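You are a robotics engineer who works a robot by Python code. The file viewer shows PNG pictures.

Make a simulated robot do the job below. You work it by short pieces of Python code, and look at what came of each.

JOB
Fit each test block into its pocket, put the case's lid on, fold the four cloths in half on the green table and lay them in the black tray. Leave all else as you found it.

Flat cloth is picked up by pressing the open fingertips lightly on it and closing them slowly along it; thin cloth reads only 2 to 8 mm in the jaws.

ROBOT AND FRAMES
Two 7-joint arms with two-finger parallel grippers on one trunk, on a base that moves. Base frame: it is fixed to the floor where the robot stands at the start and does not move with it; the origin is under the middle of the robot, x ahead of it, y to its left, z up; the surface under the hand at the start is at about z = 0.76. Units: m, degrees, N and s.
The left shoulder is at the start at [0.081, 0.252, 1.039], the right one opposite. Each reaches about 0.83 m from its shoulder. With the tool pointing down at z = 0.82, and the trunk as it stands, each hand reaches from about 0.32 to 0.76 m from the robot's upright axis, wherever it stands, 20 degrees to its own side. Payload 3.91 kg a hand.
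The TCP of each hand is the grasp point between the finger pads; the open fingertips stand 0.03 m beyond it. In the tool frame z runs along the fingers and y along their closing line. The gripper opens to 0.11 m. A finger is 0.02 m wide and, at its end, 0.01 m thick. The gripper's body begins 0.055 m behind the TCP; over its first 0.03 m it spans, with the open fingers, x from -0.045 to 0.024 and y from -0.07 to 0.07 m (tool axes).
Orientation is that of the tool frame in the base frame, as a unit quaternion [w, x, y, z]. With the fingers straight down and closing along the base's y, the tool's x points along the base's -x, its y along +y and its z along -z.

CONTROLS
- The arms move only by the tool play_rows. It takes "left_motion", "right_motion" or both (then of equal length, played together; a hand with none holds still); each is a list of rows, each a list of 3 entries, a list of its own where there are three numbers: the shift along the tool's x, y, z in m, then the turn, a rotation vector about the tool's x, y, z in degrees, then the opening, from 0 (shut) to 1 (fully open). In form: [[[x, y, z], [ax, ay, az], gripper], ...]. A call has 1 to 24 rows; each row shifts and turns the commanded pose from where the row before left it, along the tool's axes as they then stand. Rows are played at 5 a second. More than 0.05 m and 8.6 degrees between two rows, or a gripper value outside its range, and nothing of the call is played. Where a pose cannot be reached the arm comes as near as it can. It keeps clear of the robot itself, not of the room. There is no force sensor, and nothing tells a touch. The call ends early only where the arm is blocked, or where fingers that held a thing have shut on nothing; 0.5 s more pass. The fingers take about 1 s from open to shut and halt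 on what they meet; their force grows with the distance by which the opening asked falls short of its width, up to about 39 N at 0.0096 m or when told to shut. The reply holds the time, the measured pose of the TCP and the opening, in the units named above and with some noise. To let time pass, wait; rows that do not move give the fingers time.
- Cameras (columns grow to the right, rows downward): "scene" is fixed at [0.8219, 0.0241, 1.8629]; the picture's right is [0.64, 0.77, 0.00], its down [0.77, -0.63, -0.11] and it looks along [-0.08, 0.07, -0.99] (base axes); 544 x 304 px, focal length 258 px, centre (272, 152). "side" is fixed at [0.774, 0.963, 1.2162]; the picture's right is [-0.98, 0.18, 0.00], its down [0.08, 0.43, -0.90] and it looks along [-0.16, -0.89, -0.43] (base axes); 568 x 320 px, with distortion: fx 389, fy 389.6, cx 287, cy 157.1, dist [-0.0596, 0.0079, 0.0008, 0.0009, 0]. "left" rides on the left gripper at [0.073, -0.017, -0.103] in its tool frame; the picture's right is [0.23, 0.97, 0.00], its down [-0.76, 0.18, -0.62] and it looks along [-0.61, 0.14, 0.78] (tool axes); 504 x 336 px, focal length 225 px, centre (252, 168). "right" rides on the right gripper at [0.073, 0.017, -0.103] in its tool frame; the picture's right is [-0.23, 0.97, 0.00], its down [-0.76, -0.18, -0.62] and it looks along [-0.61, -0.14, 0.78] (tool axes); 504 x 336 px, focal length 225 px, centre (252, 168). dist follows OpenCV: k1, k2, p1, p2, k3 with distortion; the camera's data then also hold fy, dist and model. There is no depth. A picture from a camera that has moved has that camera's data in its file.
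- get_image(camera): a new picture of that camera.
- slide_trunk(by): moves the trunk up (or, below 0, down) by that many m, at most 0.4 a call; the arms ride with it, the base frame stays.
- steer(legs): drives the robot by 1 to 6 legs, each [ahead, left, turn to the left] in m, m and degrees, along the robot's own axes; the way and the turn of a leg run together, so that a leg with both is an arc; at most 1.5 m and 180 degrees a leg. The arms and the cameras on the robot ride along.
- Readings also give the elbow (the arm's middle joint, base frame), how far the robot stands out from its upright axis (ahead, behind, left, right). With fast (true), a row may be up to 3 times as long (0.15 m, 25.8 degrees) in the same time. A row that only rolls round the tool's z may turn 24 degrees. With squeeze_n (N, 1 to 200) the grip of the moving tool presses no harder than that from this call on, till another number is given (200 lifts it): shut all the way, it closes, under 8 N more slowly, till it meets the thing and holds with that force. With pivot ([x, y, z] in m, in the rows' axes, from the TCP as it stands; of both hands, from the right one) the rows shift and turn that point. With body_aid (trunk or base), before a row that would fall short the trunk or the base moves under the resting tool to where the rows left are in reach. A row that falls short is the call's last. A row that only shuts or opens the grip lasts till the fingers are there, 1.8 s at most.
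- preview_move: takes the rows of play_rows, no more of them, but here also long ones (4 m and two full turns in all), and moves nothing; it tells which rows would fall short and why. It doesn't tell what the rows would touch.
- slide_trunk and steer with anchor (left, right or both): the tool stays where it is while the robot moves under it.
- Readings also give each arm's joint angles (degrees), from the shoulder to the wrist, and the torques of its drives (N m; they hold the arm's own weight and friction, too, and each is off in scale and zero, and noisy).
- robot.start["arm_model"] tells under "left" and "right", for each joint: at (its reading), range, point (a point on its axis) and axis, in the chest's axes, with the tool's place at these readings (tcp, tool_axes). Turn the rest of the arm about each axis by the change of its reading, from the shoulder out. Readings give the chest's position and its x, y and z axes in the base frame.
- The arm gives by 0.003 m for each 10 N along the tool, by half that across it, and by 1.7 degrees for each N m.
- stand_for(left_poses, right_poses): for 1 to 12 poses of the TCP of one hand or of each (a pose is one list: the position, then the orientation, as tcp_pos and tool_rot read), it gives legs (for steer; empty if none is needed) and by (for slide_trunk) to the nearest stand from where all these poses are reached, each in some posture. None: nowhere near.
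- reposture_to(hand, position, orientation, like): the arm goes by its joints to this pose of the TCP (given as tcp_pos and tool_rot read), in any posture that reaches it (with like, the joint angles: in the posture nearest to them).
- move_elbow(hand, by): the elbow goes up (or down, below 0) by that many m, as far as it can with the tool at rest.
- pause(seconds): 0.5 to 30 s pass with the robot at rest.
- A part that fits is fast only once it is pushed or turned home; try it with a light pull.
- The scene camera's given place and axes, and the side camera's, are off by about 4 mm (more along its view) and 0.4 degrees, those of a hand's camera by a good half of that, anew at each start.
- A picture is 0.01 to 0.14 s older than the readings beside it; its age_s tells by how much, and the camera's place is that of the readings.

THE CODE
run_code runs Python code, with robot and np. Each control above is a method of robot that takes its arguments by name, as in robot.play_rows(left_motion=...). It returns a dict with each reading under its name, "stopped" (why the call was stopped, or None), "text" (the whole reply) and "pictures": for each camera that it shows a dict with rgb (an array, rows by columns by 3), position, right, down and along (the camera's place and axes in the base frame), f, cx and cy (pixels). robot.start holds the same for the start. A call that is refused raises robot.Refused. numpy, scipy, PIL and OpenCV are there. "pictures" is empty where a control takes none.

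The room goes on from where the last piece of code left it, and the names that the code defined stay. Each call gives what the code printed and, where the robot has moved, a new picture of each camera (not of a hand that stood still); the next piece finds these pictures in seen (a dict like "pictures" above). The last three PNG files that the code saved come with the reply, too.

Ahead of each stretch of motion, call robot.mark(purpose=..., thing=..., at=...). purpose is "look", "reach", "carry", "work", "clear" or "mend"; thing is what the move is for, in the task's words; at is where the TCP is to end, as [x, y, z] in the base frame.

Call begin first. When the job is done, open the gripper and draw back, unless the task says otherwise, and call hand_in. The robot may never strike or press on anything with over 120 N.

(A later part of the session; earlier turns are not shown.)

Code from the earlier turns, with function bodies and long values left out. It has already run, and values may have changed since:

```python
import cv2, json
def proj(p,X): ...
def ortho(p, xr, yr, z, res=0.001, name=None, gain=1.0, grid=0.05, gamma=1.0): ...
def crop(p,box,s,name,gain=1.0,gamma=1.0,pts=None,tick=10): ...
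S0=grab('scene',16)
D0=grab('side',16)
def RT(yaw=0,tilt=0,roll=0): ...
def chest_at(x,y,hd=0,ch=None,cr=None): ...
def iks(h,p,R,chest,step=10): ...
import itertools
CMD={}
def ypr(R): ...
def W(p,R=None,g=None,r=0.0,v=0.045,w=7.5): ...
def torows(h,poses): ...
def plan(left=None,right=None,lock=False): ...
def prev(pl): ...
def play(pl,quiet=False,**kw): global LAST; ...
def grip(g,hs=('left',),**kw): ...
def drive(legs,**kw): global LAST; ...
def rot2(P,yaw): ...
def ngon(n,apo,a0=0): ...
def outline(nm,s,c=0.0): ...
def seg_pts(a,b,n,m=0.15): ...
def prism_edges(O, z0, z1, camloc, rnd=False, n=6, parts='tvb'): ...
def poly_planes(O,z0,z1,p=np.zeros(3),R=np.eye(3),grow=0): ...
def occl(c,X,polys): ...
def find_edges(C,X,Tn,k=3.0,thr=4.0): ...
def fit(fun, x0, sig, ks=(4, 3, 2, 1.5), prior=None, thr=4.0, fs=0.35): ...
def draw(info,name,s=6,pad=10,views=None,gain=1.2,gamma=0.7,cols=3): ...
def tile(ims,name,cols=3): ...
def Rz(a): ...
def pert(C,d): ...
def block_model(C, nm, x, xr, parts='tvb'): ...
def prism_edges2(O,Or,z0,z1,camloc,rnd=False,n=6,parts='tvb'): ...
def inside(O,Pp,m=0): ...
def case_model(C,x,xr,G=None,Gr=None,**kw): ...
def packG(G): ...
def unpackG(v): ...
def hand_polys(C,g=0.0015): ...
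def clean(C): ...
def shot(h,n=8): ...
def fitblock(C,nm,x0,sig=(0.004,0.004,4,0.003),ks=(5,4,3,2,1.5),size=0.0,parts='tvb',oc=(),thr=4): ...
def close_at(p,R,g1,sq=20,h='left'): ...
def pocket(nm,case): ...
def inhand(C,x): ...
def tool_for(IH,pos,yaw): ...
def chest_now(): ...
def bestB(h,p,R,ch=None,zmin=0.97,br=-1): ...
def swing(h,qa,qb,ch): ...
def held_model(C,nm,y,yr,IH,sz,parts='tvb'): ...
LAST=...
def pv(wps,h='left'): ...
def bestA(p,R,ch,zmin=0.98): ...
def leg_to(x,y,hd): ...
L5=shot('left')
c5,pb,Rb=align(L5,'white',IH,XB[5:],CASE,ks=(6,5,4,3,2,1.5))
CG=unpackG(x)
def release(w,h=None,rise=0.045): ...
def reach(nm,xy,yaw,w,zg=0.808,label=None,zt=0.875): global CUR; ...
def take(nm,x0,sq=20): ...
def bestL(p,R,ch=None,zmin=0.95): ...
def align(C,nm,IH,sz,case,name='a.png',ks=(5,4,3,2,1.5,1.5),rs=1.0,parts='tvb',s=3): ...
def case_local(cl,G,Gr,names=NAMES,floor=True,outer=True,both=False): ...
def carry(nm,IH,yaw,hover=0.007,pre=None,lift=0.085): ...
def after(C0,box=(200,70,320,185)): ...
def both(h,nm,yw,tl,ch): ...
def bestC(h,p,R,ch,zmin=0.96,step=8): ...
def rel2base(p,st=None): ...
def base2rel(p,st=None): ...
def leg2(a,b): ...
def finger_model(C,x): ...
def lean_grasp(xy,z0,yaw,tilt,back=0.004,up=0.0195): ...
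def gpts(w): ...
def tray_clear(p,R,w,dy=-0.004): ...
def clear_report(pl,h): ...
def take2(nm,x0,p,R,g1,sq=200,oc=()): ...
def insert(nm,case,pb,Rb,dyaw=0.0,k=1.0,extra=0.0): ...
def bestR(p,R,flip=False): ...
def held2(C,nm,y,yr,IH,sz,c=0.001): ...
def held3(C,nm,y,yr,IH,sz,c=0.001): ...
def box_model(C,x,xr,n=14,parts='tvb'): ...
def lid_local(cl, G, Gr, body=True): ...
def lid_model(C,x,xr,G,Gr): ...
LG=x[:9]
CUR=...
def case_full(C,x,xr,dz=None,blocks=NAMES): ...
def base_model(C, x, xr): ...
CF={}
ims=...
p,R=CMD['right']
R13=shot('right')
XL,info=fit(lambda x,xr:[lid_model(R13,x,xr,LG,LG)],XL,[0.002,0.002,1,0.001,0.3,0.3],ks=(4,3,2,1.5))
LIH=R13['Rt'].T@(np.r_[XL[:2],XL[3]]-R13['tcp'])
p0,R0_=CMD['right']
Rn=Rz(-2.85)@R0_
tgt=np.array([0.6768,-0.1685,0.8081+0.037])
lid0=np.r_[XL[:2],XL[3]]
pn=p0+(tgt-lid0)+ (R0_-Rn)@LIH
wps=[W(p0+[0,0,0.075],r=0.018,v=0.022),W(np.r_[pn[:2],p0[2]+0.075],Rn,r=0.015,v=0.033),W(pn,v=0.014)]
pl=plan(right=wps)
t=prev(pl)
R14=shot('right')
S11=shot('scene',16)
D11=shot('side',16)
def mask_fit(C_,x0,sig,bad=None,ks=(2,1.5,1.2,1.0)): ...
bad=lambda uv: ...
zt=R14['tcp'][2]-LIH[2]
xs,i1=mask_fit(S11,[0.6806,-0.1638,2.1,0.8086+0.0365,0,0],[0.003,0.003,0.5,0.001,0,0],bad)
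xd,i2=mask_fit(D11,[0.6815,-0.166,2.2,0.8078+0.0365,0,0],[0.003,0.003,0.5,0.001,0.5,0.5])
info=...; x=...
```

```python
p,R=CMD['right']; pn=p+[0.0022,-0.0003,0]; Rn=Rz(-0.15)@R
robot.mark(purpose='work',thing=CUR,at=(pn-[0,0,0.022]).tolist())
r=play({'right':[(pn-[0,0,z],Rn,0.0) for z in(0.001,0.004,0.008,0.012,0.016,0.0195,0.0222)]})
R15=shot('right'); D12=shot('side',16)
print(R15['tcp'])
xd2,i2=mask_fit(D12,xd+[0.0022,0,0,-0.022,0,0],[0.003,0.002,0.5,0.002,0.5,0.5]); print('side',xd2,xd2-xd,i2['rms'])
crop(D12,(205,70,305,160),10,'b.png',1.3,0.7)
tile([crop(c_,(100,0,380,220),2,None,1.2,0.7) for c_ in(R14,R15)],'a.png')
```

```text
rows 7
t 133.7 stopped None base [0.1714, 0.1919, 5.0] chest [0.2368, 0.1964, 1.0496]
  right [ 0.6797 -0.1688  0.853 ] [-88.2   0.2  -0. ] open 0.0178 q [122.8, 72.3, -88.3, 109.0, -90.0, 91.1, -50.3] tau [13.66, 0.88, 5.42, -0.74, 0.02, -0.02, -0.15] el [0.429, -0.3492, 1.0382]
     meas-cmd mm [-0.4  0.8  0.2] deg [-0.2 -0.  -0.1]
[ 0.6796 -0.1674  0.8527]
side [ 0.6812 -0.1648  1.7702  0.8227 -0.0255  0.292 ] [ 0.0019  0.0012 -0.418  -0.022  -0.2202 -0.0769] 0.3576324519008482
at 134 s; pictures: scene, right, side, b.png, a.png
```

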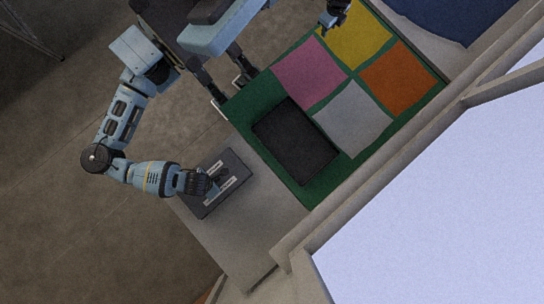

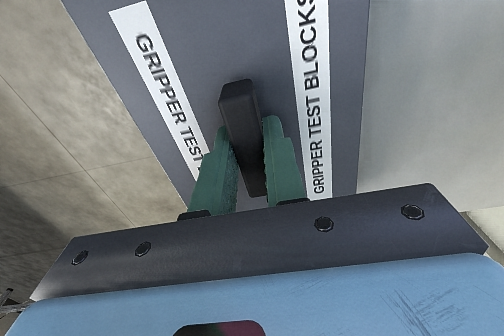

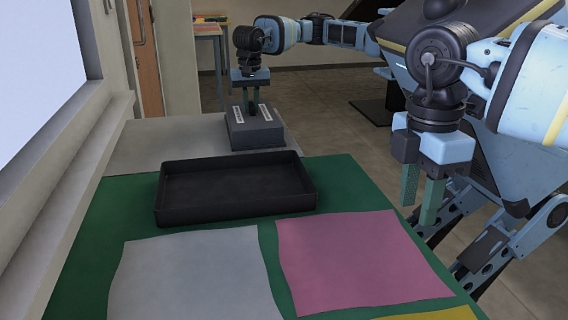

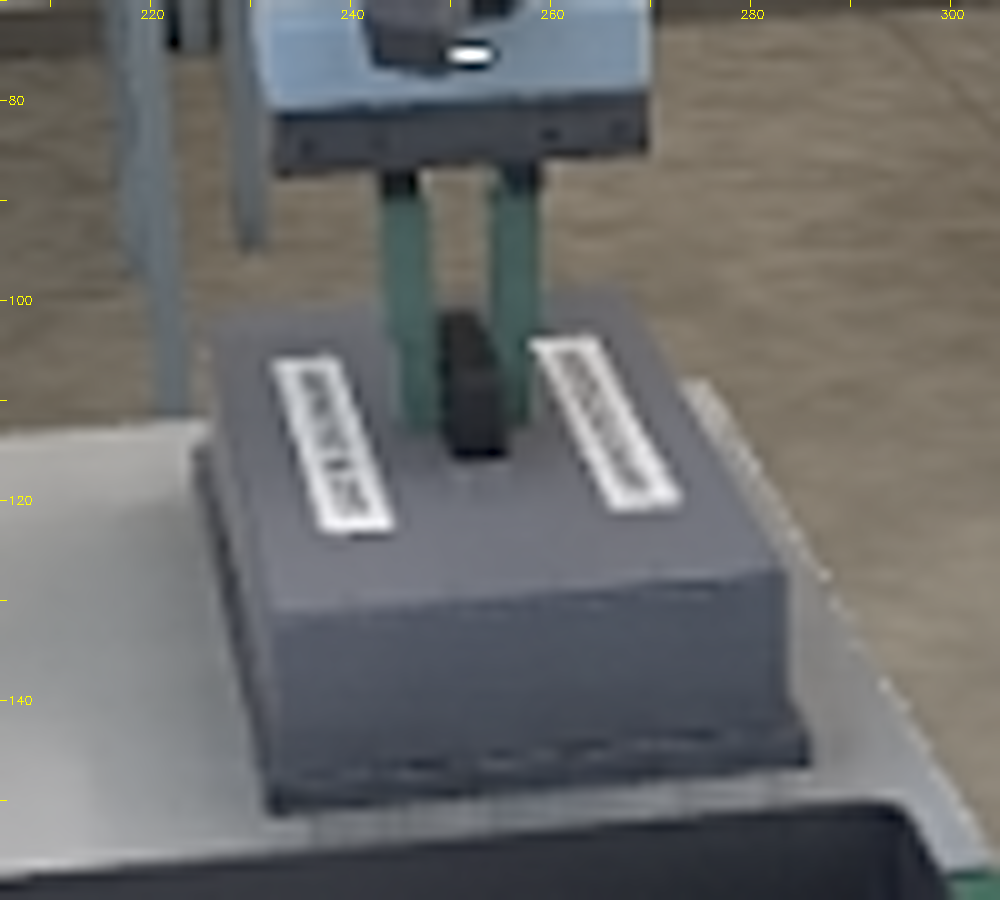

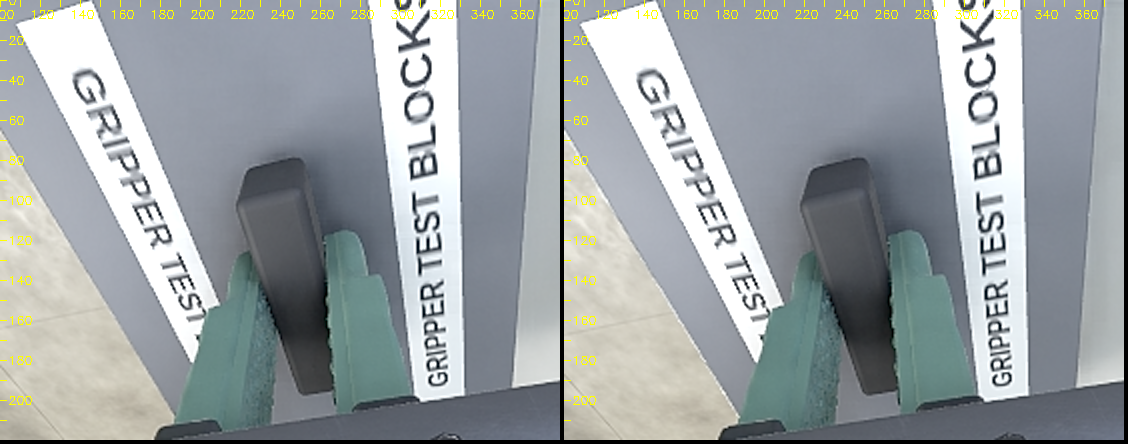

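```python
p,R=CMD['right']; PL=p.copy()
r=play({'right':[(p-[0,0,z],R,0.0) for z in(0.003,0.006,0.009,0.009)]})
R16=shot('right'); D13=shot('side',16)
xd3,i2=mask_fit(D13,xd2,[0.003,0.0005,0.5,0.002,0.5,0.5]); print('side',xd3,xd3-xd2,i2['rms'])
tile([crop(c_,(215,85,295,160),8,None,1.3,0.7) for c_ in(D12,D13)],'b.png')
```

```text
rows 4
t 134.6 stopped None base [0.1713, 0.1919, 5.0] chest [0.2353, 0.1967, 1.0498]
  right [ 0.6798 -0.1688  0.8529] [-88.2   0.1   0.1] open 0.0178 q [122.5, 72.2, -88.1, 108.7, -90.1, 91.0, -50.5] tau [7.26, -1.5, 2.11, -0.18, -0.04, -0.41, -0.04] el [0.43, -0.3491, 1.0369]
     meas-cmd mm [-0.3  0.8  9.1] deg [-0.1 -0.1 -0.1]
side [ 0.6813 -0.1646  1.4991  0.8228  0.0113  0.2995] [ 0.0001  0.0002 -0.2711  0.      0.0368  0.0075] 0.3773433233643085
at 135 s; pictures: scene, side, b.png
```

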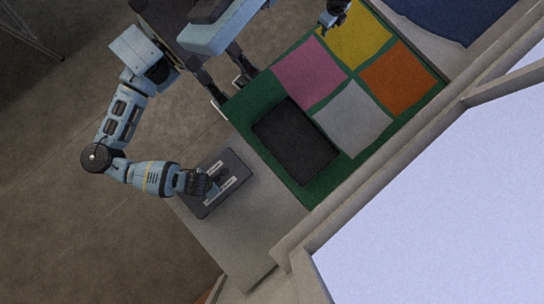

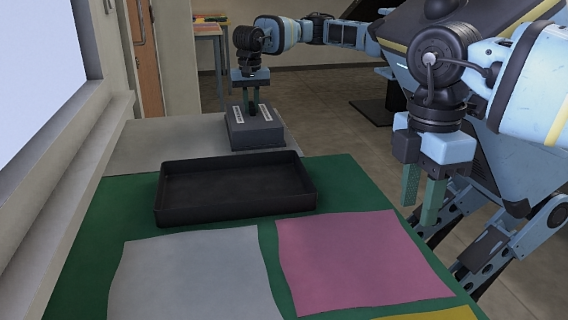

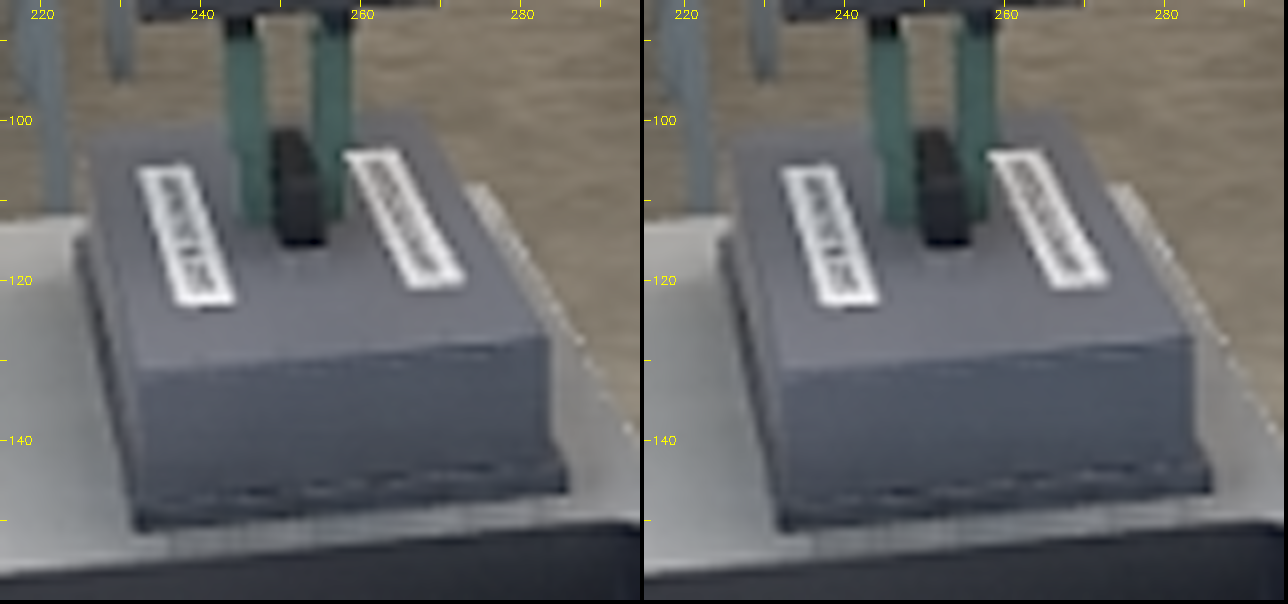

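```python
r=play({'right':[(PL+[0,0,z],R,0.0) for z in(-0.003,0.001,0.0035,0.0035)]})
D14=shot('side',16)
xd4,i2=mask_fit(D14,xd3+[0,0,0,0.0015,0,0],[0.003,0.0005,0.5,0.003,0.5,0.5]); print('side',xd4,xd4-xd3,i2['rms'])
tile([crop(c_,(215,85,295,160),8,None,1.3,0.7) for c_ in(D13,D14)],'b.png')
```

```text
rows 4
t 135.5 stopped None base [0.1714, 0.192, 5.0] chest [0.2367, 0.1963, 1.0494]
  right [ 0.6796 -0.1689  0.8558] [-88.2  -0.    0. ] open 0.0178 q [122.7, 72.3, -87.6, 108.9, -89.8, 91.5, -50.4] tau [14.86, -1.05, 5.75, -0.81, -0.03, 0.02, -0.13] el [0.4289, -0.3491, 1.0378]
     meas-cmd mm [-0.5  0.7 -0.5] deg [ 0.   0.  -0.1]
side [ 0.6813 -0.1645  1.5186  0.8259  0.236   0.3413] [-0.      0.0001  0.0195  0.0032  0.2247  0.0418] 0.3654487622799822
at 136 s; pictures: scene, right, side, b.png
```

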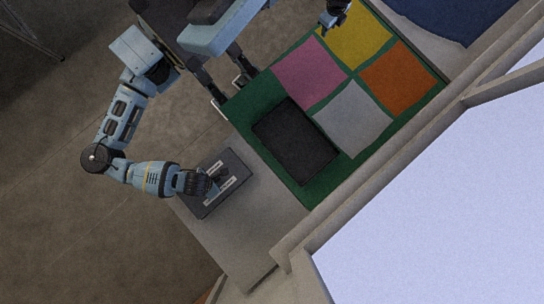

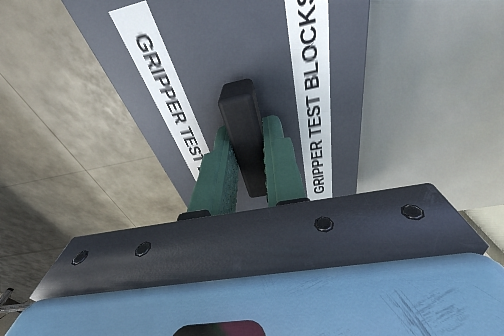

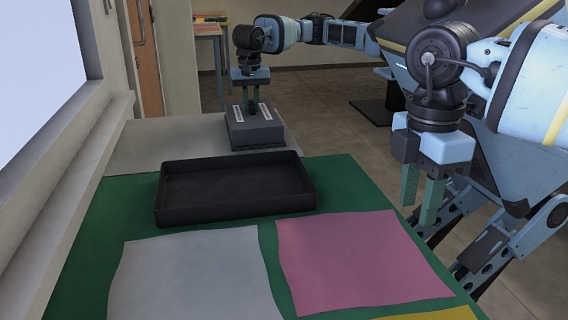

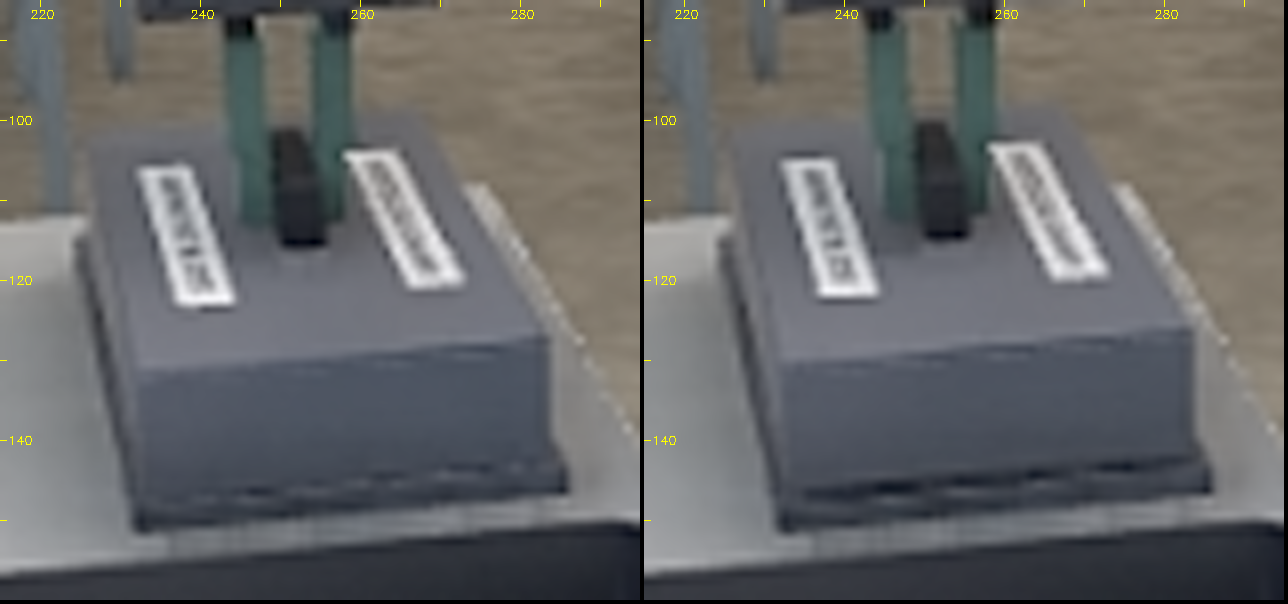

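```python
S12=shot('scene',20)
bad=lambda uv:((uv[:,0]<223)&(uv[:,1]<199)&(uv[:,1]>165)&~((uv[:,0]>210)&(uv[:,1]<170)))
xs,i1=mask_fit(S12,[0.6806,-0.1638,2.1,0.8086+0.018,0,0],[0.003,0.003,0.7,0.0005,0,0],bad); print('scene',xs,xs[:3]-CF['scene'][:3],i1['rms'],i1['sd'])
draw(i1,'a.png',9)
```

```text
scene [ 0.6803 -0.1624  1.8964  0.8271  0.      0.    ] [-0.0003  0.0014 -0.1967] 0.3848984704239217 [0.0004 0.0005 0.2338 0.0011 0.     0.    ]
at 136 s; pictures: a.png
```

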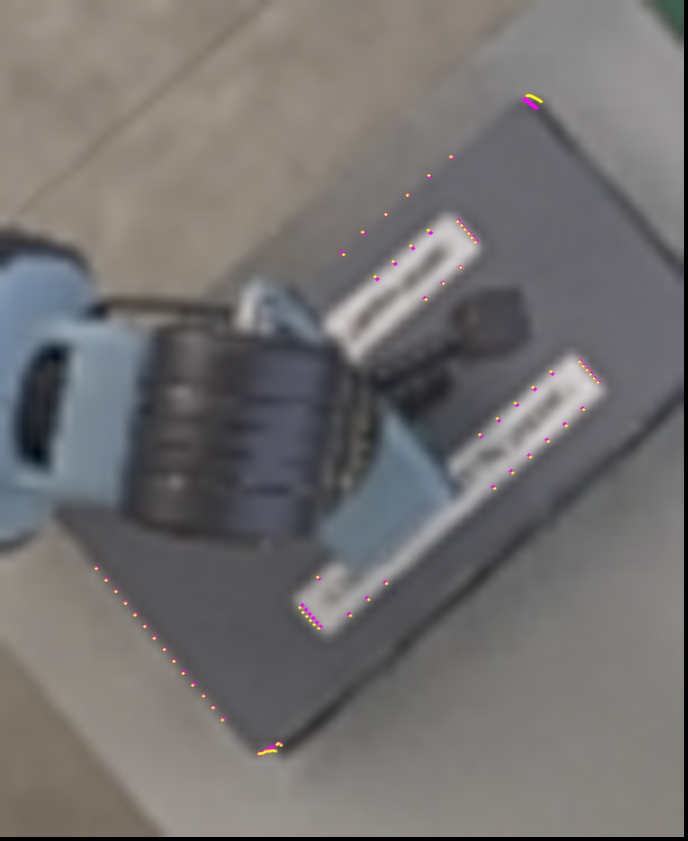

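```python
PL=PL+[0.0003,-0.0012,0]; R=Rz(0.3)@R
r=play({'right':[(PL+[0,0,z],R,0.0) for z in(0.002,-0.002,-0.007,-0.012,-0.017,-0.017)]})
r=play({'right':[(PL+[0,0,z],R,0.0) for z in(-0.009,-0.002,0.003,0.003)]})
D15=shot('side',16)
xd5,i2=mask_fit(D15,xd3+[0,0,0,0.0015,0,0],[0.003,0.0005,0.5,0.003,0.5,0.5]); print('side',xd5,xd5-xd3,i2['rms'])
tile([crop(c_,(215,85,295,160),8,None,1.3,0.7) for c_ in(D13,D15)],'b.png')
```

```text
rows 6
t 136.8 stopped None base [0.1713, 0.1919, 5.0] chest [0.2343, 0.1972, 1.05]
  right [ 0.68   -0.1706  0.853 ] [-87.7   0.1   0.1] open 0.0178 q [121.8, 72.2, -87.3, 108.2, -90.3, 91.1, -51.5] tau [-0.01, -2.76, -1.43, 0.72, 0.2, -0.88, 0.11] el [0.4302, -0.3491, 1.0361]
     meas-cmd mm [-0.4  0.2 17.2] deg [-0.1 -0.1  0.1]
rows 4
t 137.8 stopped None base [0.1714, 0.192, 5.0] chest [0.2365, 0.1965, 1.0493]
  right [ 0.6797 -0.1706  0.8557] [-87.7  -0.   -0.2] open 0.0178 q [122.0, 72.5, -86.7, 108.7, -89.9, 91.8, -51.2] tau [14.59, -0.27, 5.79, -0.64, -0.02, 0.01, -0.13] el [0.429, -0.3501, 1.0361]
     meas-cmd mm [-0.7  0.2 -0.1] deg [-0.   0.2  0.1]
side [ 0.6814 -0.1645  1.6955  0.8264  0.4842  0.6618] [0.0001 0.     0.1964 0.0036 0.4729 0.3623] 0.40052920411775883
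at 138 s; pictures: scene, side, b.png
```

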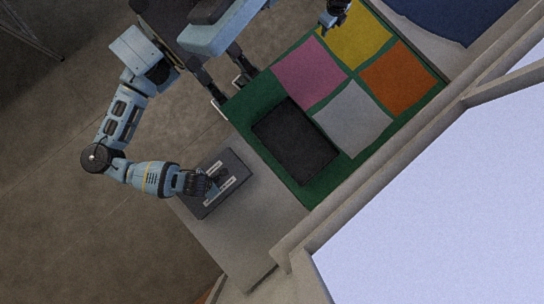

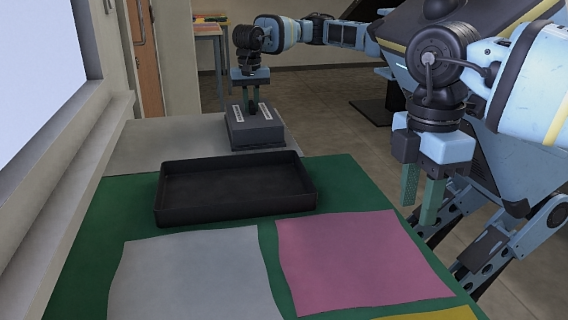

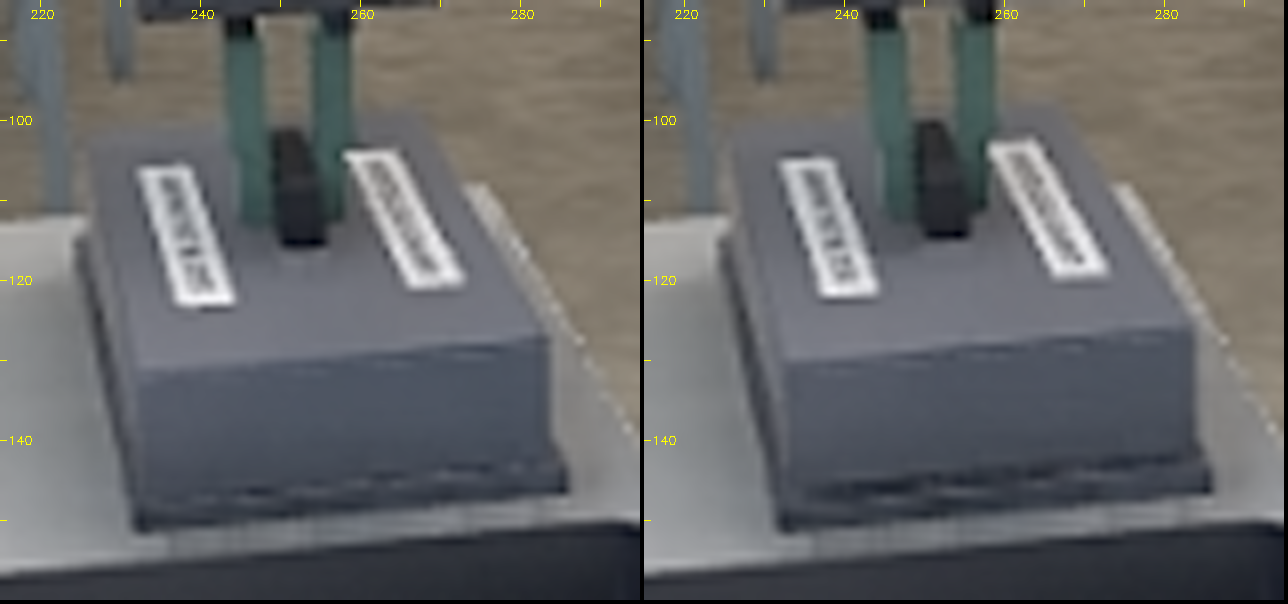

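```python
r=play({'right':[(PL+[0,0,z],R,0.0) for z in(0.0,-0.002)]})
r=release(0.036)
def cloth_mask(C,col,z=0.763,xr=(0.35,1.02),yr=(0.05,0.95),res=0.002):
    im=ortho(C,xr,yr,z,res,grid=0).astype(float); hsv=cv2.cvtColor(im.astype(np.uint8),cv2.COLOR_RGB2HSV).astype(int); H,S_,V=hsv[...,0],hsv[...,1],hsv[...,2]
    m=dict(pink=(H>150)&(H<175)&(S_>50)&(V>55),yellow=(H>19)&(H<32)&(S_>130)&(V>55),orange=(H>5)&(H<18)&(S_>140)&(V>50),white=(S_<38)&(V>75))[col]
    return m,im
CL=dict(pink=[(0.430,0.332),(0.685,0.323),(0.688,0.58),(0.432,0.585)],yellow=[(0.425,0.603),(0.68,0.61),(0.67,0.863),(0.42,0.857)],white=[(0.717,0.335),(0.975,0.345),(0.96,0.597),(0.705,0.587)],orange=[(0.703,0.62),(0.957,0.617),(0.958,0.87),(0.703,0.87)])
ortho(S0,(0.38,1.02),(0.28,0.95),0.763,0.0006,'a.png',1.3,0.05,0.8)
L13=shot('left'); ortho(L13,(0.38,1.02),(0.28,1.0),0.763,0.0007,'b.png',1.2,0.05,0.8)
```

```text
rows 2
t 138.5 stopped None base [0.1714, 0.1919, 5.0] chest [0.2363, 0.1965, 1.0495]
  right [ 0.6796 -0.1703  0.8528] [-87.7   0.2  -0. ] open 0.0178 q [121.6, 72.4, -86.8, 108.8, -90.3, 91.4, -51.1] tau [12.13, -0.39, 4.62, -0.5, 0.08, -0.07, -0.01] el [0.429, -0.3501, 1.0361]
     meas-cmd mm [-0.8  0.5  2. ] deg [-0.2 -0.   0.1]
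at 139 s; pictures: scene, right, side, a.png, b.png
```

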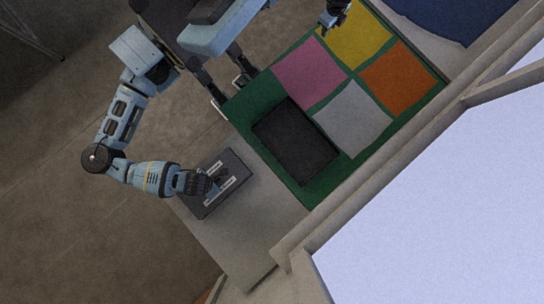

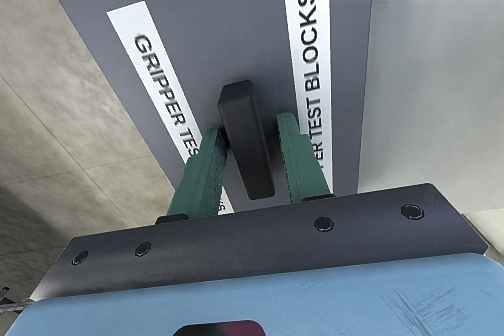

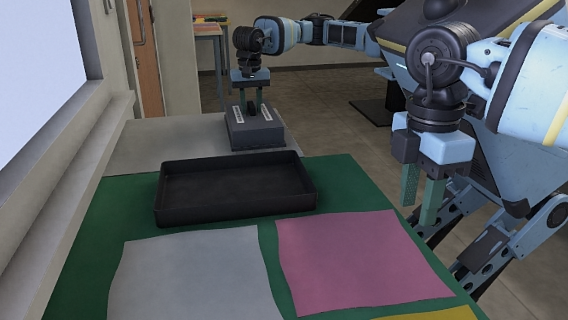

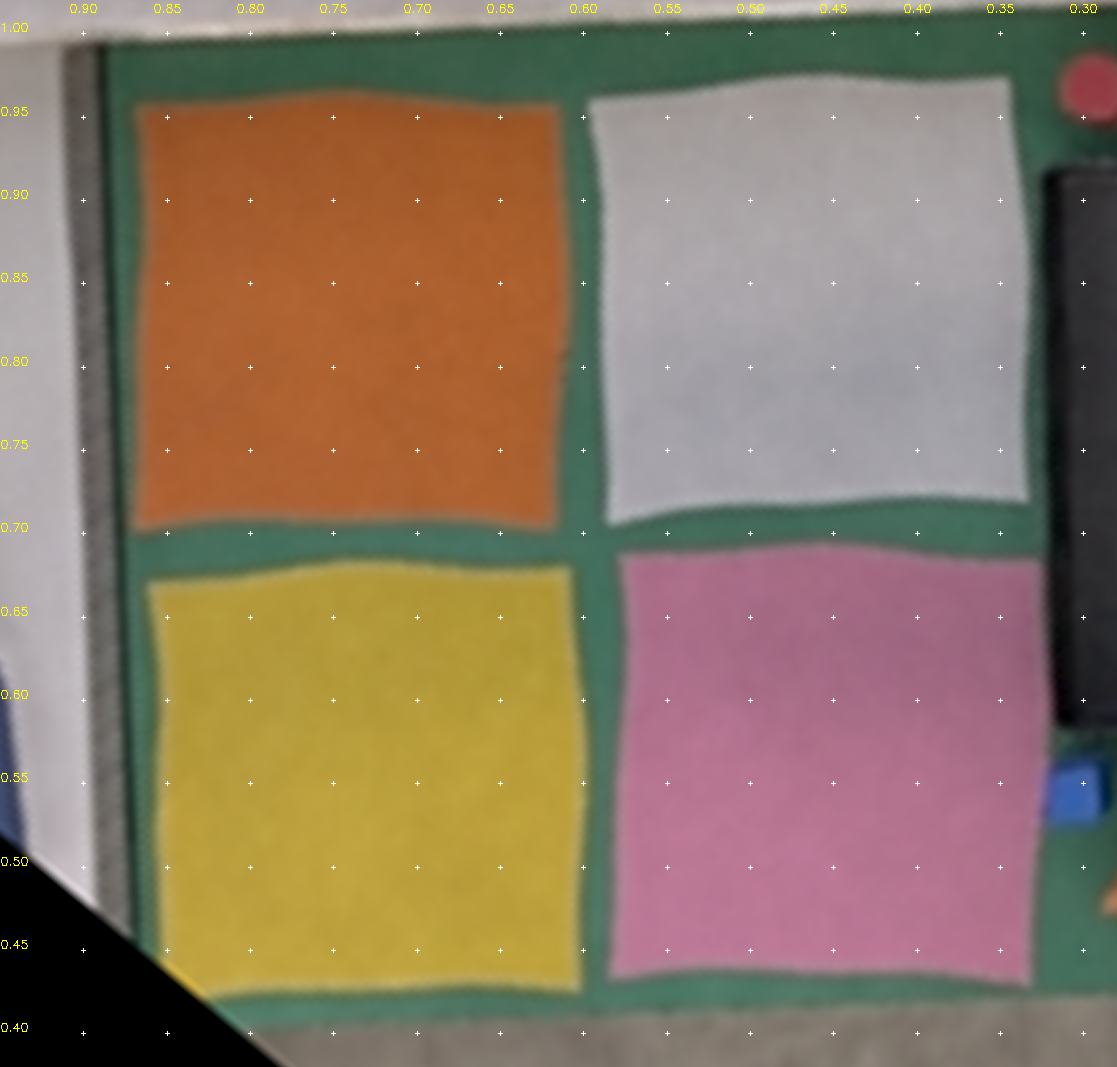

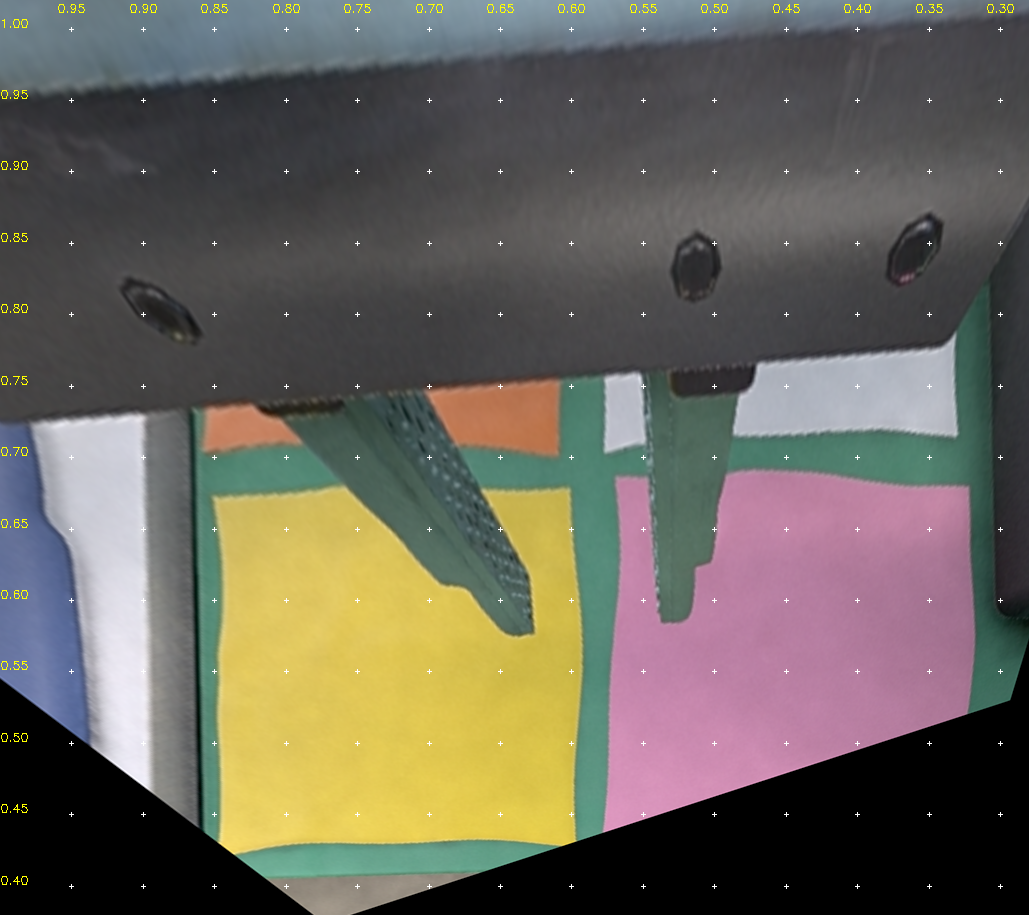

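```python
def solB(h,p,R,ch,step=6,zmin=0.98):
    sg=1 if h=='right' else -1
    o=[s for s in iks(h,p,R,ch,step) if s[2][2]>zmin and s[1][5]*sg>0 and s[1][0]>80 and s[1][2]<-40 and s[1][4]*sg<0]
    return max(o,key=lambda s:s[0]) if o else None
def segd(a,b,c,d):
    t=np.linspace(0,1,12)[:,None]; A=a+(b-a)*t; B=c+(d-c)*t; return np.linalg.norm(A[:,None]-B[None],axis=2).min()
def pair(pl,Rl,pr,Rr,ch):
    a=solB('left',pl,Rl,ch); b=solB('right',pr,Rr,ch)
    if a is None or b is None: return (0 if a is None else round(a[0]),0 if b is None else round(b[0]),0)
    wl=np.array(pl)-0.19*Rl[:,2]; wr=np.array(pr)-0.19*Rr[:,2]
    return round(a[0]),round(b[0]),round(min(segd(a[2],wl,b[2],wr),segd(a[2],wl,wr,np.array(pr)),segd(wl,np.array(pl),b[2],wr)),3)
def legok(st):
    for L in([0.477,0.069,0],[0.462,0.844,0]):
        q=base2rel(L,st)
        if np.hypot(*q[:2])<0.32 or (q[0]<0.29 and abs(q[1])<0.24): return False
    return True
res=[]
for st in itertools.product((0.14,0.17,0.21,0.25,0.29),(0.15,0.22,0.29,0.36,0.43),(0,-10,-20,-30)):
    if not legok(st): continue
    ch=chest_at(*st); o=[]
    for y,z in((0.27,0.96),(0.27,0.9),(0.135,0.8),(0.135,0.88)):
        o.append(pair([0.856,y,z],RT(-178),[0.656,y,z],RT(-178),ch))
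        if o[-1][2]==0: break
    res.append((min(min(a[:2]) for a in o),min(a[2] for a in o),st,o))
for a in sorted(res,key=lambda t:-t[0])[:12]: print(a)
# left reposture by joint interpolation
ch=chest_now(); qa=np.array(LAST['left_joint angles'])
for rel,yw in [((0.37,0.33,0.94),0),((0.45,0.25,0.9),0),((0.47,0.1,0.9),0),((0.47,0.1,0.9),-90),((0.45,0.25,0.9),-90)]:
    tg=rel2base(rel); Rr=RT(5+yw)
    o=[s for s in iks('left',tg,Rr,ch,6) if s[1][0]>80 and s[1][5]<0 and s[0]>8 and s[2][2]>0.97 and s[1][2]<0]
    rs=sorted([(swing('left',qa,s[1],ch),s) for s in o],key=lambda t:t[0][0]+0.3*t[0][1])
    for a in rs[:1]+rs[-1:]: print(rel,yw,np.round(a[0],3),a[1][1].round(0),a[1][2].round(2))
```

```text
(24, np.float64(0.191), (0.29, 0.43, -30), [(24, 26, np.float64(0.197)), (30, 30, np.float64(0.197)), (25, 37, np.float64(0.191)), (25, 31, np.float64(0.191))])
(20, np.float64(0.176), (0.25, 0.43, -30), [(25, 26, np.float64(0.19)), (30, 26, np.float64(0.192)), (20, 39, np.float64(0.176)), (21, 31, np.float64(0.176))])
(19, np.float64(0.196), (0.29, 0.36, -30), [(24, 20, np.float64(0.197)), (27, 19, np.float64(0.198)), (37, 37, np.float64(0.197)), (32, 32, np.float64(0.196))])
(17, np.float64(0.171), (0.25, 0.36, -20), [(25, 27, np.float64(0.181)), (31, 28, np.float64(0.184)), (17, 36, np.float64(0.171)), (17, 31, np.float64(0.171))])
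(16, np.float64(0.188), (0.25, 0.36, -30), [(22, 16, np.float64(0.19)), (29, 16, np.float64(0.192)), (37, 34, np.float64(0.189)), (33, 31, np.float64(0.188))])
(14, np.float64(0.165), (0.21, 0.29, -20), [(25, 14, np.float64(0.168)), (29, 15, np.float64(0.171)), (29, 34, np.float64(0.166)), (29, 31, np.float64(0.165))])
(12, np.float64(0.174), (0.21, 0.36, -30), [(24, 12, np.float64(0.181)), (29, 12, np.float64(0.183)), (34, 31, np.float64(0.176)), (32, 30, np.float64(0.174))])
(10, np.float64(0.123), (0.17, 0.29, -20), [(26, 10, np.float64(0.148)), (30, 11, np.float64(0.153)), (14, 31, np.float64(0.123)), (18, 31, np.float64(0.128))])
(7, np.float64(0.144), (0.17, 0.36, -30), [(24, 7, np.float64(0.165)), (30, 7, np.float64(0.169)), (22, 25, np.float64(0.144)), (24, 25, np.float64(0.144))])
(1, np.float64(0.178), (0.21, 0.29, -30), [(22, 1, np.float64(0.178)), (28, 1, np.float64(0.18)), (38, 22, np.float64(0.183)), (33, 22, np.float64(0.182))])
(0, 0, (0.14, 0.15, 0), [(0, 12, 0)])
(0, 0, (0.14, 0.15, -10), [(25, 0, 0)])
(0.37, 0.33, 0.94) 0 [0.012 0.141 5.861 0.928] [ 126.   76.  -73.  133.  104. -104.   58.] [0.31 0.77 1.05]
(0.37, 0.33, 0.94) 0 [0.014 0.138 7.756 0.925] [149.  77. -98. 133. 105. -98.  57.] [0.3  0.77 1.08]
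(0.45, 0.25, 0.9) 0 [ 0.02   0.264 21.084  0.881] [ 142.   56. -103.  120.  100.  -87.   63.] [0.41 0.72 1.1 ]
(0.45, 0.25, 0.9) 0 [ 0.023  0.287 14.261  0.877] [ 116.   55.  -71.  120.   92. -103.   65.] [0.42 0.72 1.02]
(0.47, 0.1, 0.9) 0 [ 0.022  0.441 42.75   0.878] [ 150.   28. -113.  110.  110.  -74.   74.] [0.5  0.6  1.17]
(0.47, 0.1, 0.9) 0 [ 0.051  0.471 28.256  0.849] [ 118.   29.  -75.  110.   90. -103.   80.] [0.52 0.61 1.02]
(0.47, 0.1, 0.9) -90 [ 0.022  0.441 42.754  0.878] [ 150.   28. -113.  110.  110.  -74.  -16.] [0.5  0.6  1.17]
(0.47, 0.1, 0.9) -90 [ 0.051  0.471 28.259  0.849] [ 118.   29.  -75.  110.   90. -103.  -10.] [0.52 0.61 1.02]
(0.45, 0.25, 0.9) -90 [ 0.019  0.262 21.018  0.881] [ 143.   56. -103.  120.  100.  -87.  -27.] [0.41 0.73 1.1 ]
(0.45, 0.25, 0.9) -90 [ 0.022  0.286 14.193  0.878] [ 116.   55.  -71.  120.   93. -103.  -25.] [0.42 0.72 1.02]
at 139 s; pictures: none, as the robot has not moved
```

```python
import inspect
print(LAST['text'])
S=shot('scene',8); D=shot('side',8)
ortho(S,(0.35,1.05),(-0.35,0.95),0.762,0.00125,'s_or.png')
crop(D,(0,0,568,320),2,'d.png',tick=0)
crop(S,(0,0,544,304),2,'s.png',tick=0)
```

```text
time_s: 139.1
left_tcp_pos: [0.5153, 0.554, 0.9396]
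left_tool_rot: [-0.001, -0.044, 0.999, 0.0]
left_opening: 0.0398
left_joint angles: [-33.1, 103.5, 83.6, 132.0, 105.0, -98.4, 56.5]
left_joint torques: [9.39, 3.96, 6.2, -1.54, 0.05, -0.04, -0.08]
left_elbow: [0.3041, 0.7728, 1.077]
right_tcp_pos: [0.6797, -0.1702, 0.8507]
right_tool_rot: [0.001, 0.693, 0.721, -0.001]
right_opening: 0.0358
right_joint angles: [121.4, 72.4, -87.0, 108.8, -90.4, 91.2, -51.1]
right_joint torques: [12.93, 1.12, 5.27, -0.28, -0.12, -0.09, -0.05]
right_elbow: [0.4289, -0.3501, 1.035]
right joints allow a turn about the tool's z of: [220.0, -120.0]
trunk travel left (down, up): [-0.3, 0.214]
robot x, y, heading: [0.1714, 0.192, 5.0]
stands out: [0.53, 0.32, 0.64, 0.63]
chest position: [0.2365, 0.1965, 1.0494]
chest axes: [[0.8297, 0.0699, -0.5539], [-0.084, 0.9965, 0.0], [0.5519, 0.0465, 0.8326]]
at 139 s; pictures: s_or.png, d.png, s.png
```

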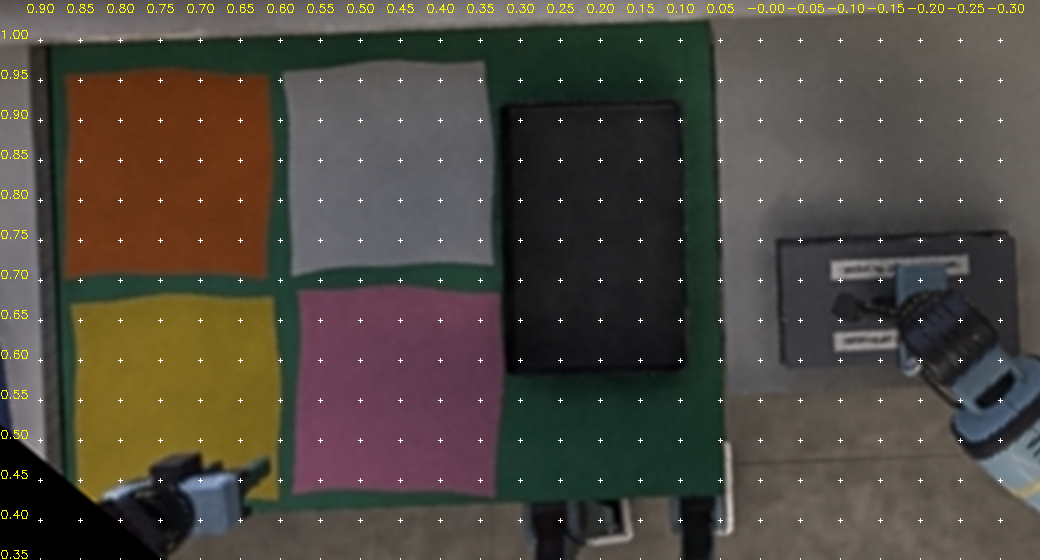

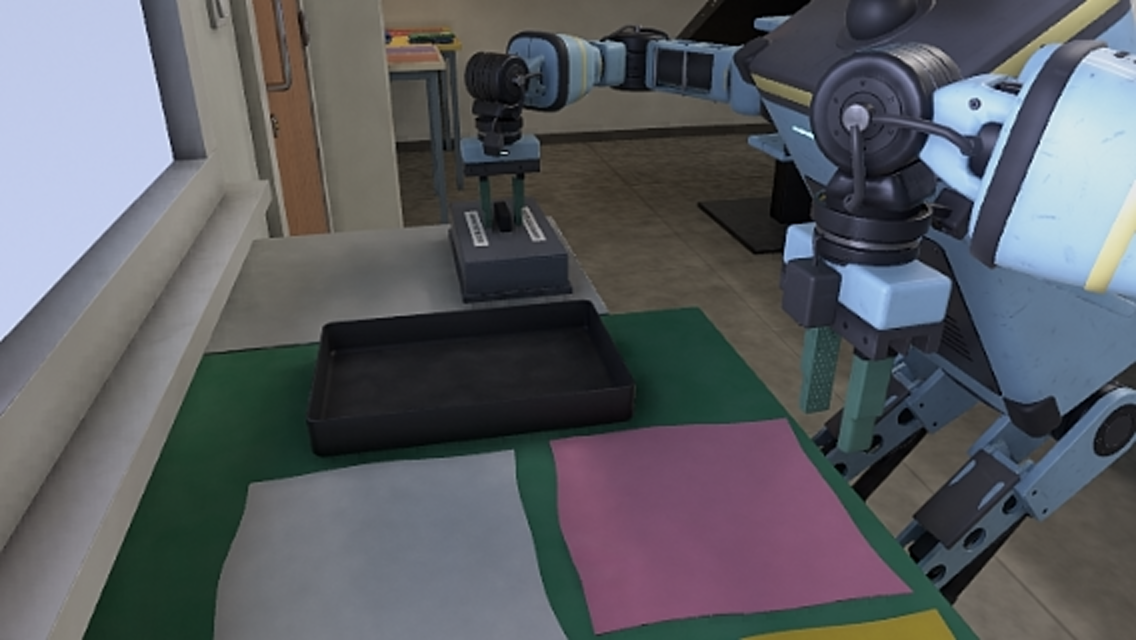

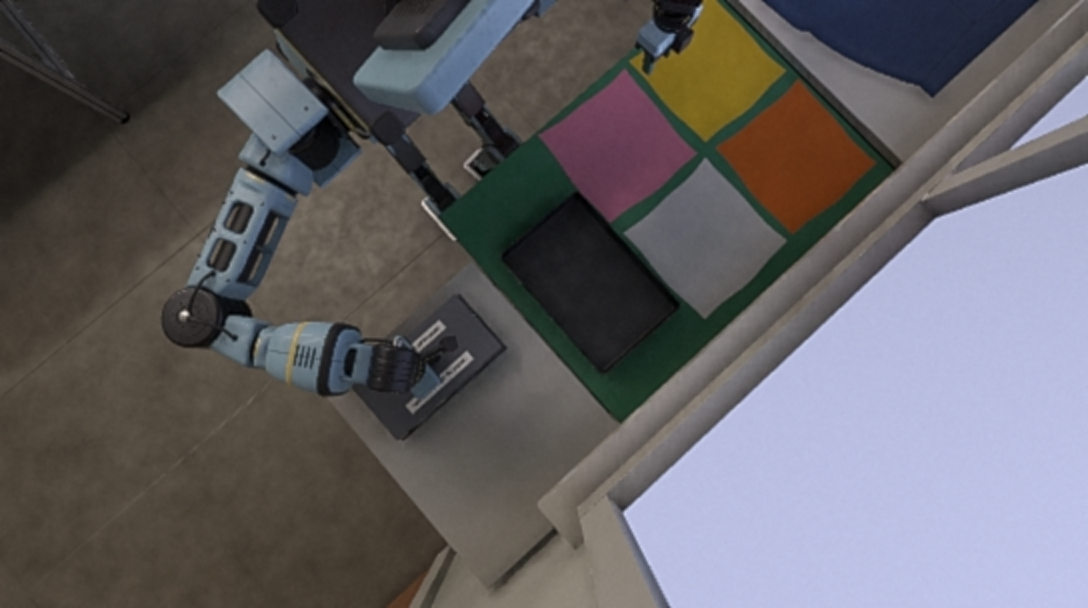

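```python
CC={'pink':((0.5625,0.548),(0.5585,0.352)),'white':((0.837,0.558),(0.8465,0.36)),'yellow':((0.546,0.824),(0.553,0.628)),'orange':((0.8315,0.838),(0.8305,0.64))}
def chk(c,st,dxs=((0,0.789),(0.04,0.93),(-0.10,0.795)),yaw=-90):
    ch=chest_at(*st); L,Rr=CC[c]; o=[]
    for dx,z in dxs:
        o.append(pair([L[0]+dx,L[1],z],RT(yaw),[Rr[0]+dx,Rr[1],z],RT(yaw),ch))
    return legok(st),o
for c,sts in {'pink':[(0.08,0.45,0),(0.04,0.45,0),(0.12,0.45,0),(0.08,0.40,0),(0.08,0.45,-10)],'white':[(0.28,0.45,0),(0.29,0.43,-15),(0.29,0.43,-30),(0.25,0.45,-10)],'yellow':[(0.08,0.7,0),(0.04,0.7,0),(0.08,0.62,0),(0.1,0.6,10)],'orange':[(0.25,0.58,15),(0.22,0.6,10),(0.27,0.55,15),(0.16,0.7,0)]}.items():
    for st in sts: print(c,st,chk(c,st))
```

```text
pink (0.08, 0.45, 0) (True, [(39, 38, np.float64(0.196)), (28, 27, np.float64(0.196)), (18, 17, np.float64(0.196))])
pink (0.04, 0.45, 0) (True, [(40, 38, np.float64(0.196)), (27, 28, np.float64(0.196)), (26, 25, np.float64(0.196))])
pink (0.12, 0.45, 0) (True, [(30, 29, np.float64(0.196)), (27, 26, np.float64(0.196)), (11, 10, np.float64(0.196))])
pink (0.08, 0.4, 0) (True, [(35, 38, np.float64(0.196)), (27, 28, np.float64(0.196)), (14, 23, np.float64(0.196))])
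pink (0.08, 0.45, -10) (True, [(28, 37, np.float64(0.196)), (27, 29, np.float64(0.196)), (9, 27, np.float64(0.196))])
white (0.28, 0.45, 0) (True, [(39, 40, np.float64(0.198)), (28, 28, np.float64(0.198)), (32, 36, np.float64(0.198))])
white (0.29, 0.43, -15) (True, [(35, 18, np.float64(0.198)), (24, 9, np.float64(0.198)), (14, 28, np.float64(0.198))])
white (0.29, 0.43, -30) (True, [(22, 0, 0), (17, 0, 0), (2, 8, np.float64(0.198))])
white (0.25, 0.45, -10) (True, [(38, 23, np.float64(0.198)), (27, 12, np.float64(0.198)), (28, 35, np.float64(0.198))])
yellow (0.08, 0.7, 0) (True, [(33, 38, np.float64(0.196)), (28, 27, np.float64(0.196)), (13, 19, np.float64(0.196))])
yellow (0.04, 0.7, 0) (True, [(40, 38, np.float64(0.196)), (27, 28, np.float64(0.196)), (20, 26, np.float64(0.196))])
yellow (0.08, 0.62, 0) (True, [(29, 34, np.float64(0.196)), (26, 28, np.float64(0.196)), (8, 29, np.float64(0.196))])
yellow (0.1, 0.6, 10) (True, [(34, 36, np.float64(0.196)), (28, 27, np.float64(0.196)), (13, 20, np.float64(0.196))])
orange (0.25, 0.58, 15) (False, [(37, 39, np.float64(0.198)), (27, 28, np.float64(0.198)), (39, 38, np.float64(0.198))])
orange (0.22, 0.6, 10) (False, [(39, 35, np.float64(0.198)), (27, 29, np.float64(0.198)), (39, 39, np.float64(0.198))])
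orange (0.27, 0.55, 15) (False, [(38, 38, np.float64(0.198)), (28, 28, np.float64(0.198)), (39, 38, np.float64(0.198))])
orange (0.16, 0.7, 0) (True, [(35, 23, np.float64(0.198)), (0, 0, 0), (38, 38, np.float64(0.198))])
at 139 s; pictures: none, as the robot has not moved
```

```python
st=LAST['robot x, y, heading']
p,R=CMD['right']
pr=rel2base([0.4985,-0.098,0.90]); print(pr)
robot.mark(purpose='clear',thing="the case's lid",at=pr.tolist())
pl=plan(right=[W(p+[0,0,0.075],R,0.036/0.11,r=0.025),W(pr,RT(st[2]-90),0.046/0.11)])
for q in pl['right']: print(q[0].round(3),round(q[2]*0.11,3))
print(prev(pl))
```

```text
[0.6765 0.1378 0.9   ]
[ 0.68  -0.171  0.865] 0.036
[ 0.68  -0.171  0.906] 0.036
[ 0.68  -0.136  0.923] 0.037
[ 0.679 -0.093  0.919] 0.039
[ 0.679 -0.049  0.916] 0.04
[ 0.678 -0.005  0.912] 0.041
[0.678 0.039 0.908] 0.043
[0.677 0.083 0.905] 0.044
[0.677 0.123 0.901] 0.046
[0.677 0.138 0.9  ] 0.046
every row is in reach
at 139 s; pictures: scene, side
```

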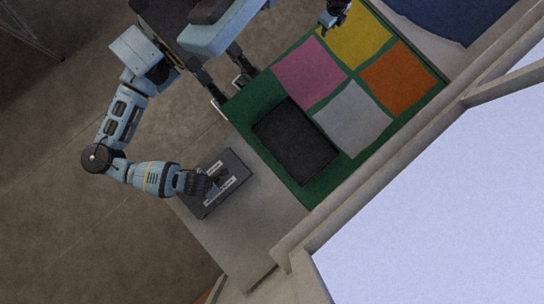

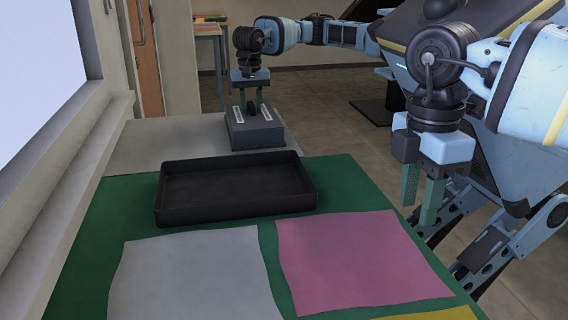

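```python
r=play(pl)
pL=rel2base([0.5025,0.098,0.90]); RL=RT(st[2]-90)
ch=chest_now()
sols=iks('left',pL,RL,ch,6)
for s in sols: print(round(s[0]),s[1].round(0),s[2].round(3))
```

```text
rows 10
t 141.6 stopped None base [0.1714, 0.1919, 5.0] chest [0.2366, 0.1963, 1.0501]
  right [0.6763 0.1387 0.8985] [-85.2   0.3   0.2] open 0.0458 q [127.7, 27.9, -86.7, 102.5, -85.5, 94.5, -15.1] tau [18.43, 0.5, 5.41, -0.87, -0.08, -0.11, -0.07] el [0.591, -0.1559, 1.0631]
     meas-cmd mm [-0.2  0.9 -1.5] deg [-0.2 -0.3 -0.2]
13 [ 157.   21. -124.  102.  119.  -66.  -25.] [0.498 0.569 1.201]
13 [ 157.   21. -124.  102.  -61.   66.  155.] [0.498 0.569 1.201]
9 [ 161.   19. -129.  102.  123.  -62.  -28.] [0.493 0.555 1.219]
9 [ 161.   19. -129.  102.  -57.   62.  152.] [0.493 0.555 1.219]
6 [ 164.   16. -134.  102.  129.  -58.  -31.] [0.486 0.539 1.236]
6 [ 164.   16. -134.  102.  -51.   58.  149.] [0.486 0.539 1.236]
2 [ 168.   12. -139.  102.  134.  -55.  -35.] [0.48  0.522 1.251]
2 [ 168.   12. -139.  102.  -46.   55.  145.] [0.48  0.522 1.251]
2 [ 109.   24.  -63.  102.   81. -113.  -17.] [0.53  0.586 0.974]
2 [109.  24. -63. 102. -99. 113. 163.] [0.53  0.586 0.974]
7 [ 114.   26.  -69.  102.   85. -108.  -16.] [0.53  0.595 0.997]
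7 [114.  26. -69. 102. -95. 108. 164.] [0.53  0.595 0.997]
12 [ 119.   27.  -75.  102.   88. -103.  -16.] [0.529 0.602 1.02 ]
8 [119.  27. -75. 102. -92. 103. 164.] [0.529 0.602 1.02 ]
16 [124.  28. -81. 102.  92. -99. -16.] [0.527 0.606 1.043]
8 [124.  28. -81. 102. -88.  99. 164.] [0.527 0.606 1.043]
21 [129.  29. -88. 102.  95. -94. -16.] [0.525 0.608 1.067]
8 [129.  29. -88. 102. -85.  94. 164.] [0.525 0.608 1.067]
26 [134.  29. -94. 102.  99. -89. -17.] [0.522 0.607 1.091]
9 [134.  29. -94. 102. -81.  89. 163.] [0.522 0.607 1.091]
31 [ 139.   28. -100.  102.  102.  -84.  -18.] [0.518 0.604 1.114]
10 [ 139.   28. -100.  102.  -78.   84.  162.] [0.518 0.604 1.114]
26 [ 144.   27. -107.  102.  106.  -80.  -19.] [0.514 0.599 1.137]
11 [ 144.   27. -107.  102.  -74.   80.  161.] [0.514 0.599 1.137]
22 [ 148.   26. -113.  102.  110.  -75.  -21.] [0.509 0.591 1.16 ]
13 [ 148.   26. -113.  102.  -70.   75.  159.] [0.509 0.591 1.16 ]
17 [ 153.   24. -119.  102.  114.  -71.  -22.] [0.504 0.581 1.181]
14 [ 153.   24. -119.  102.  -66.   71.  158.] [0.504 0.581 1.181]
at 142 s; pictures: scene, right, side
```

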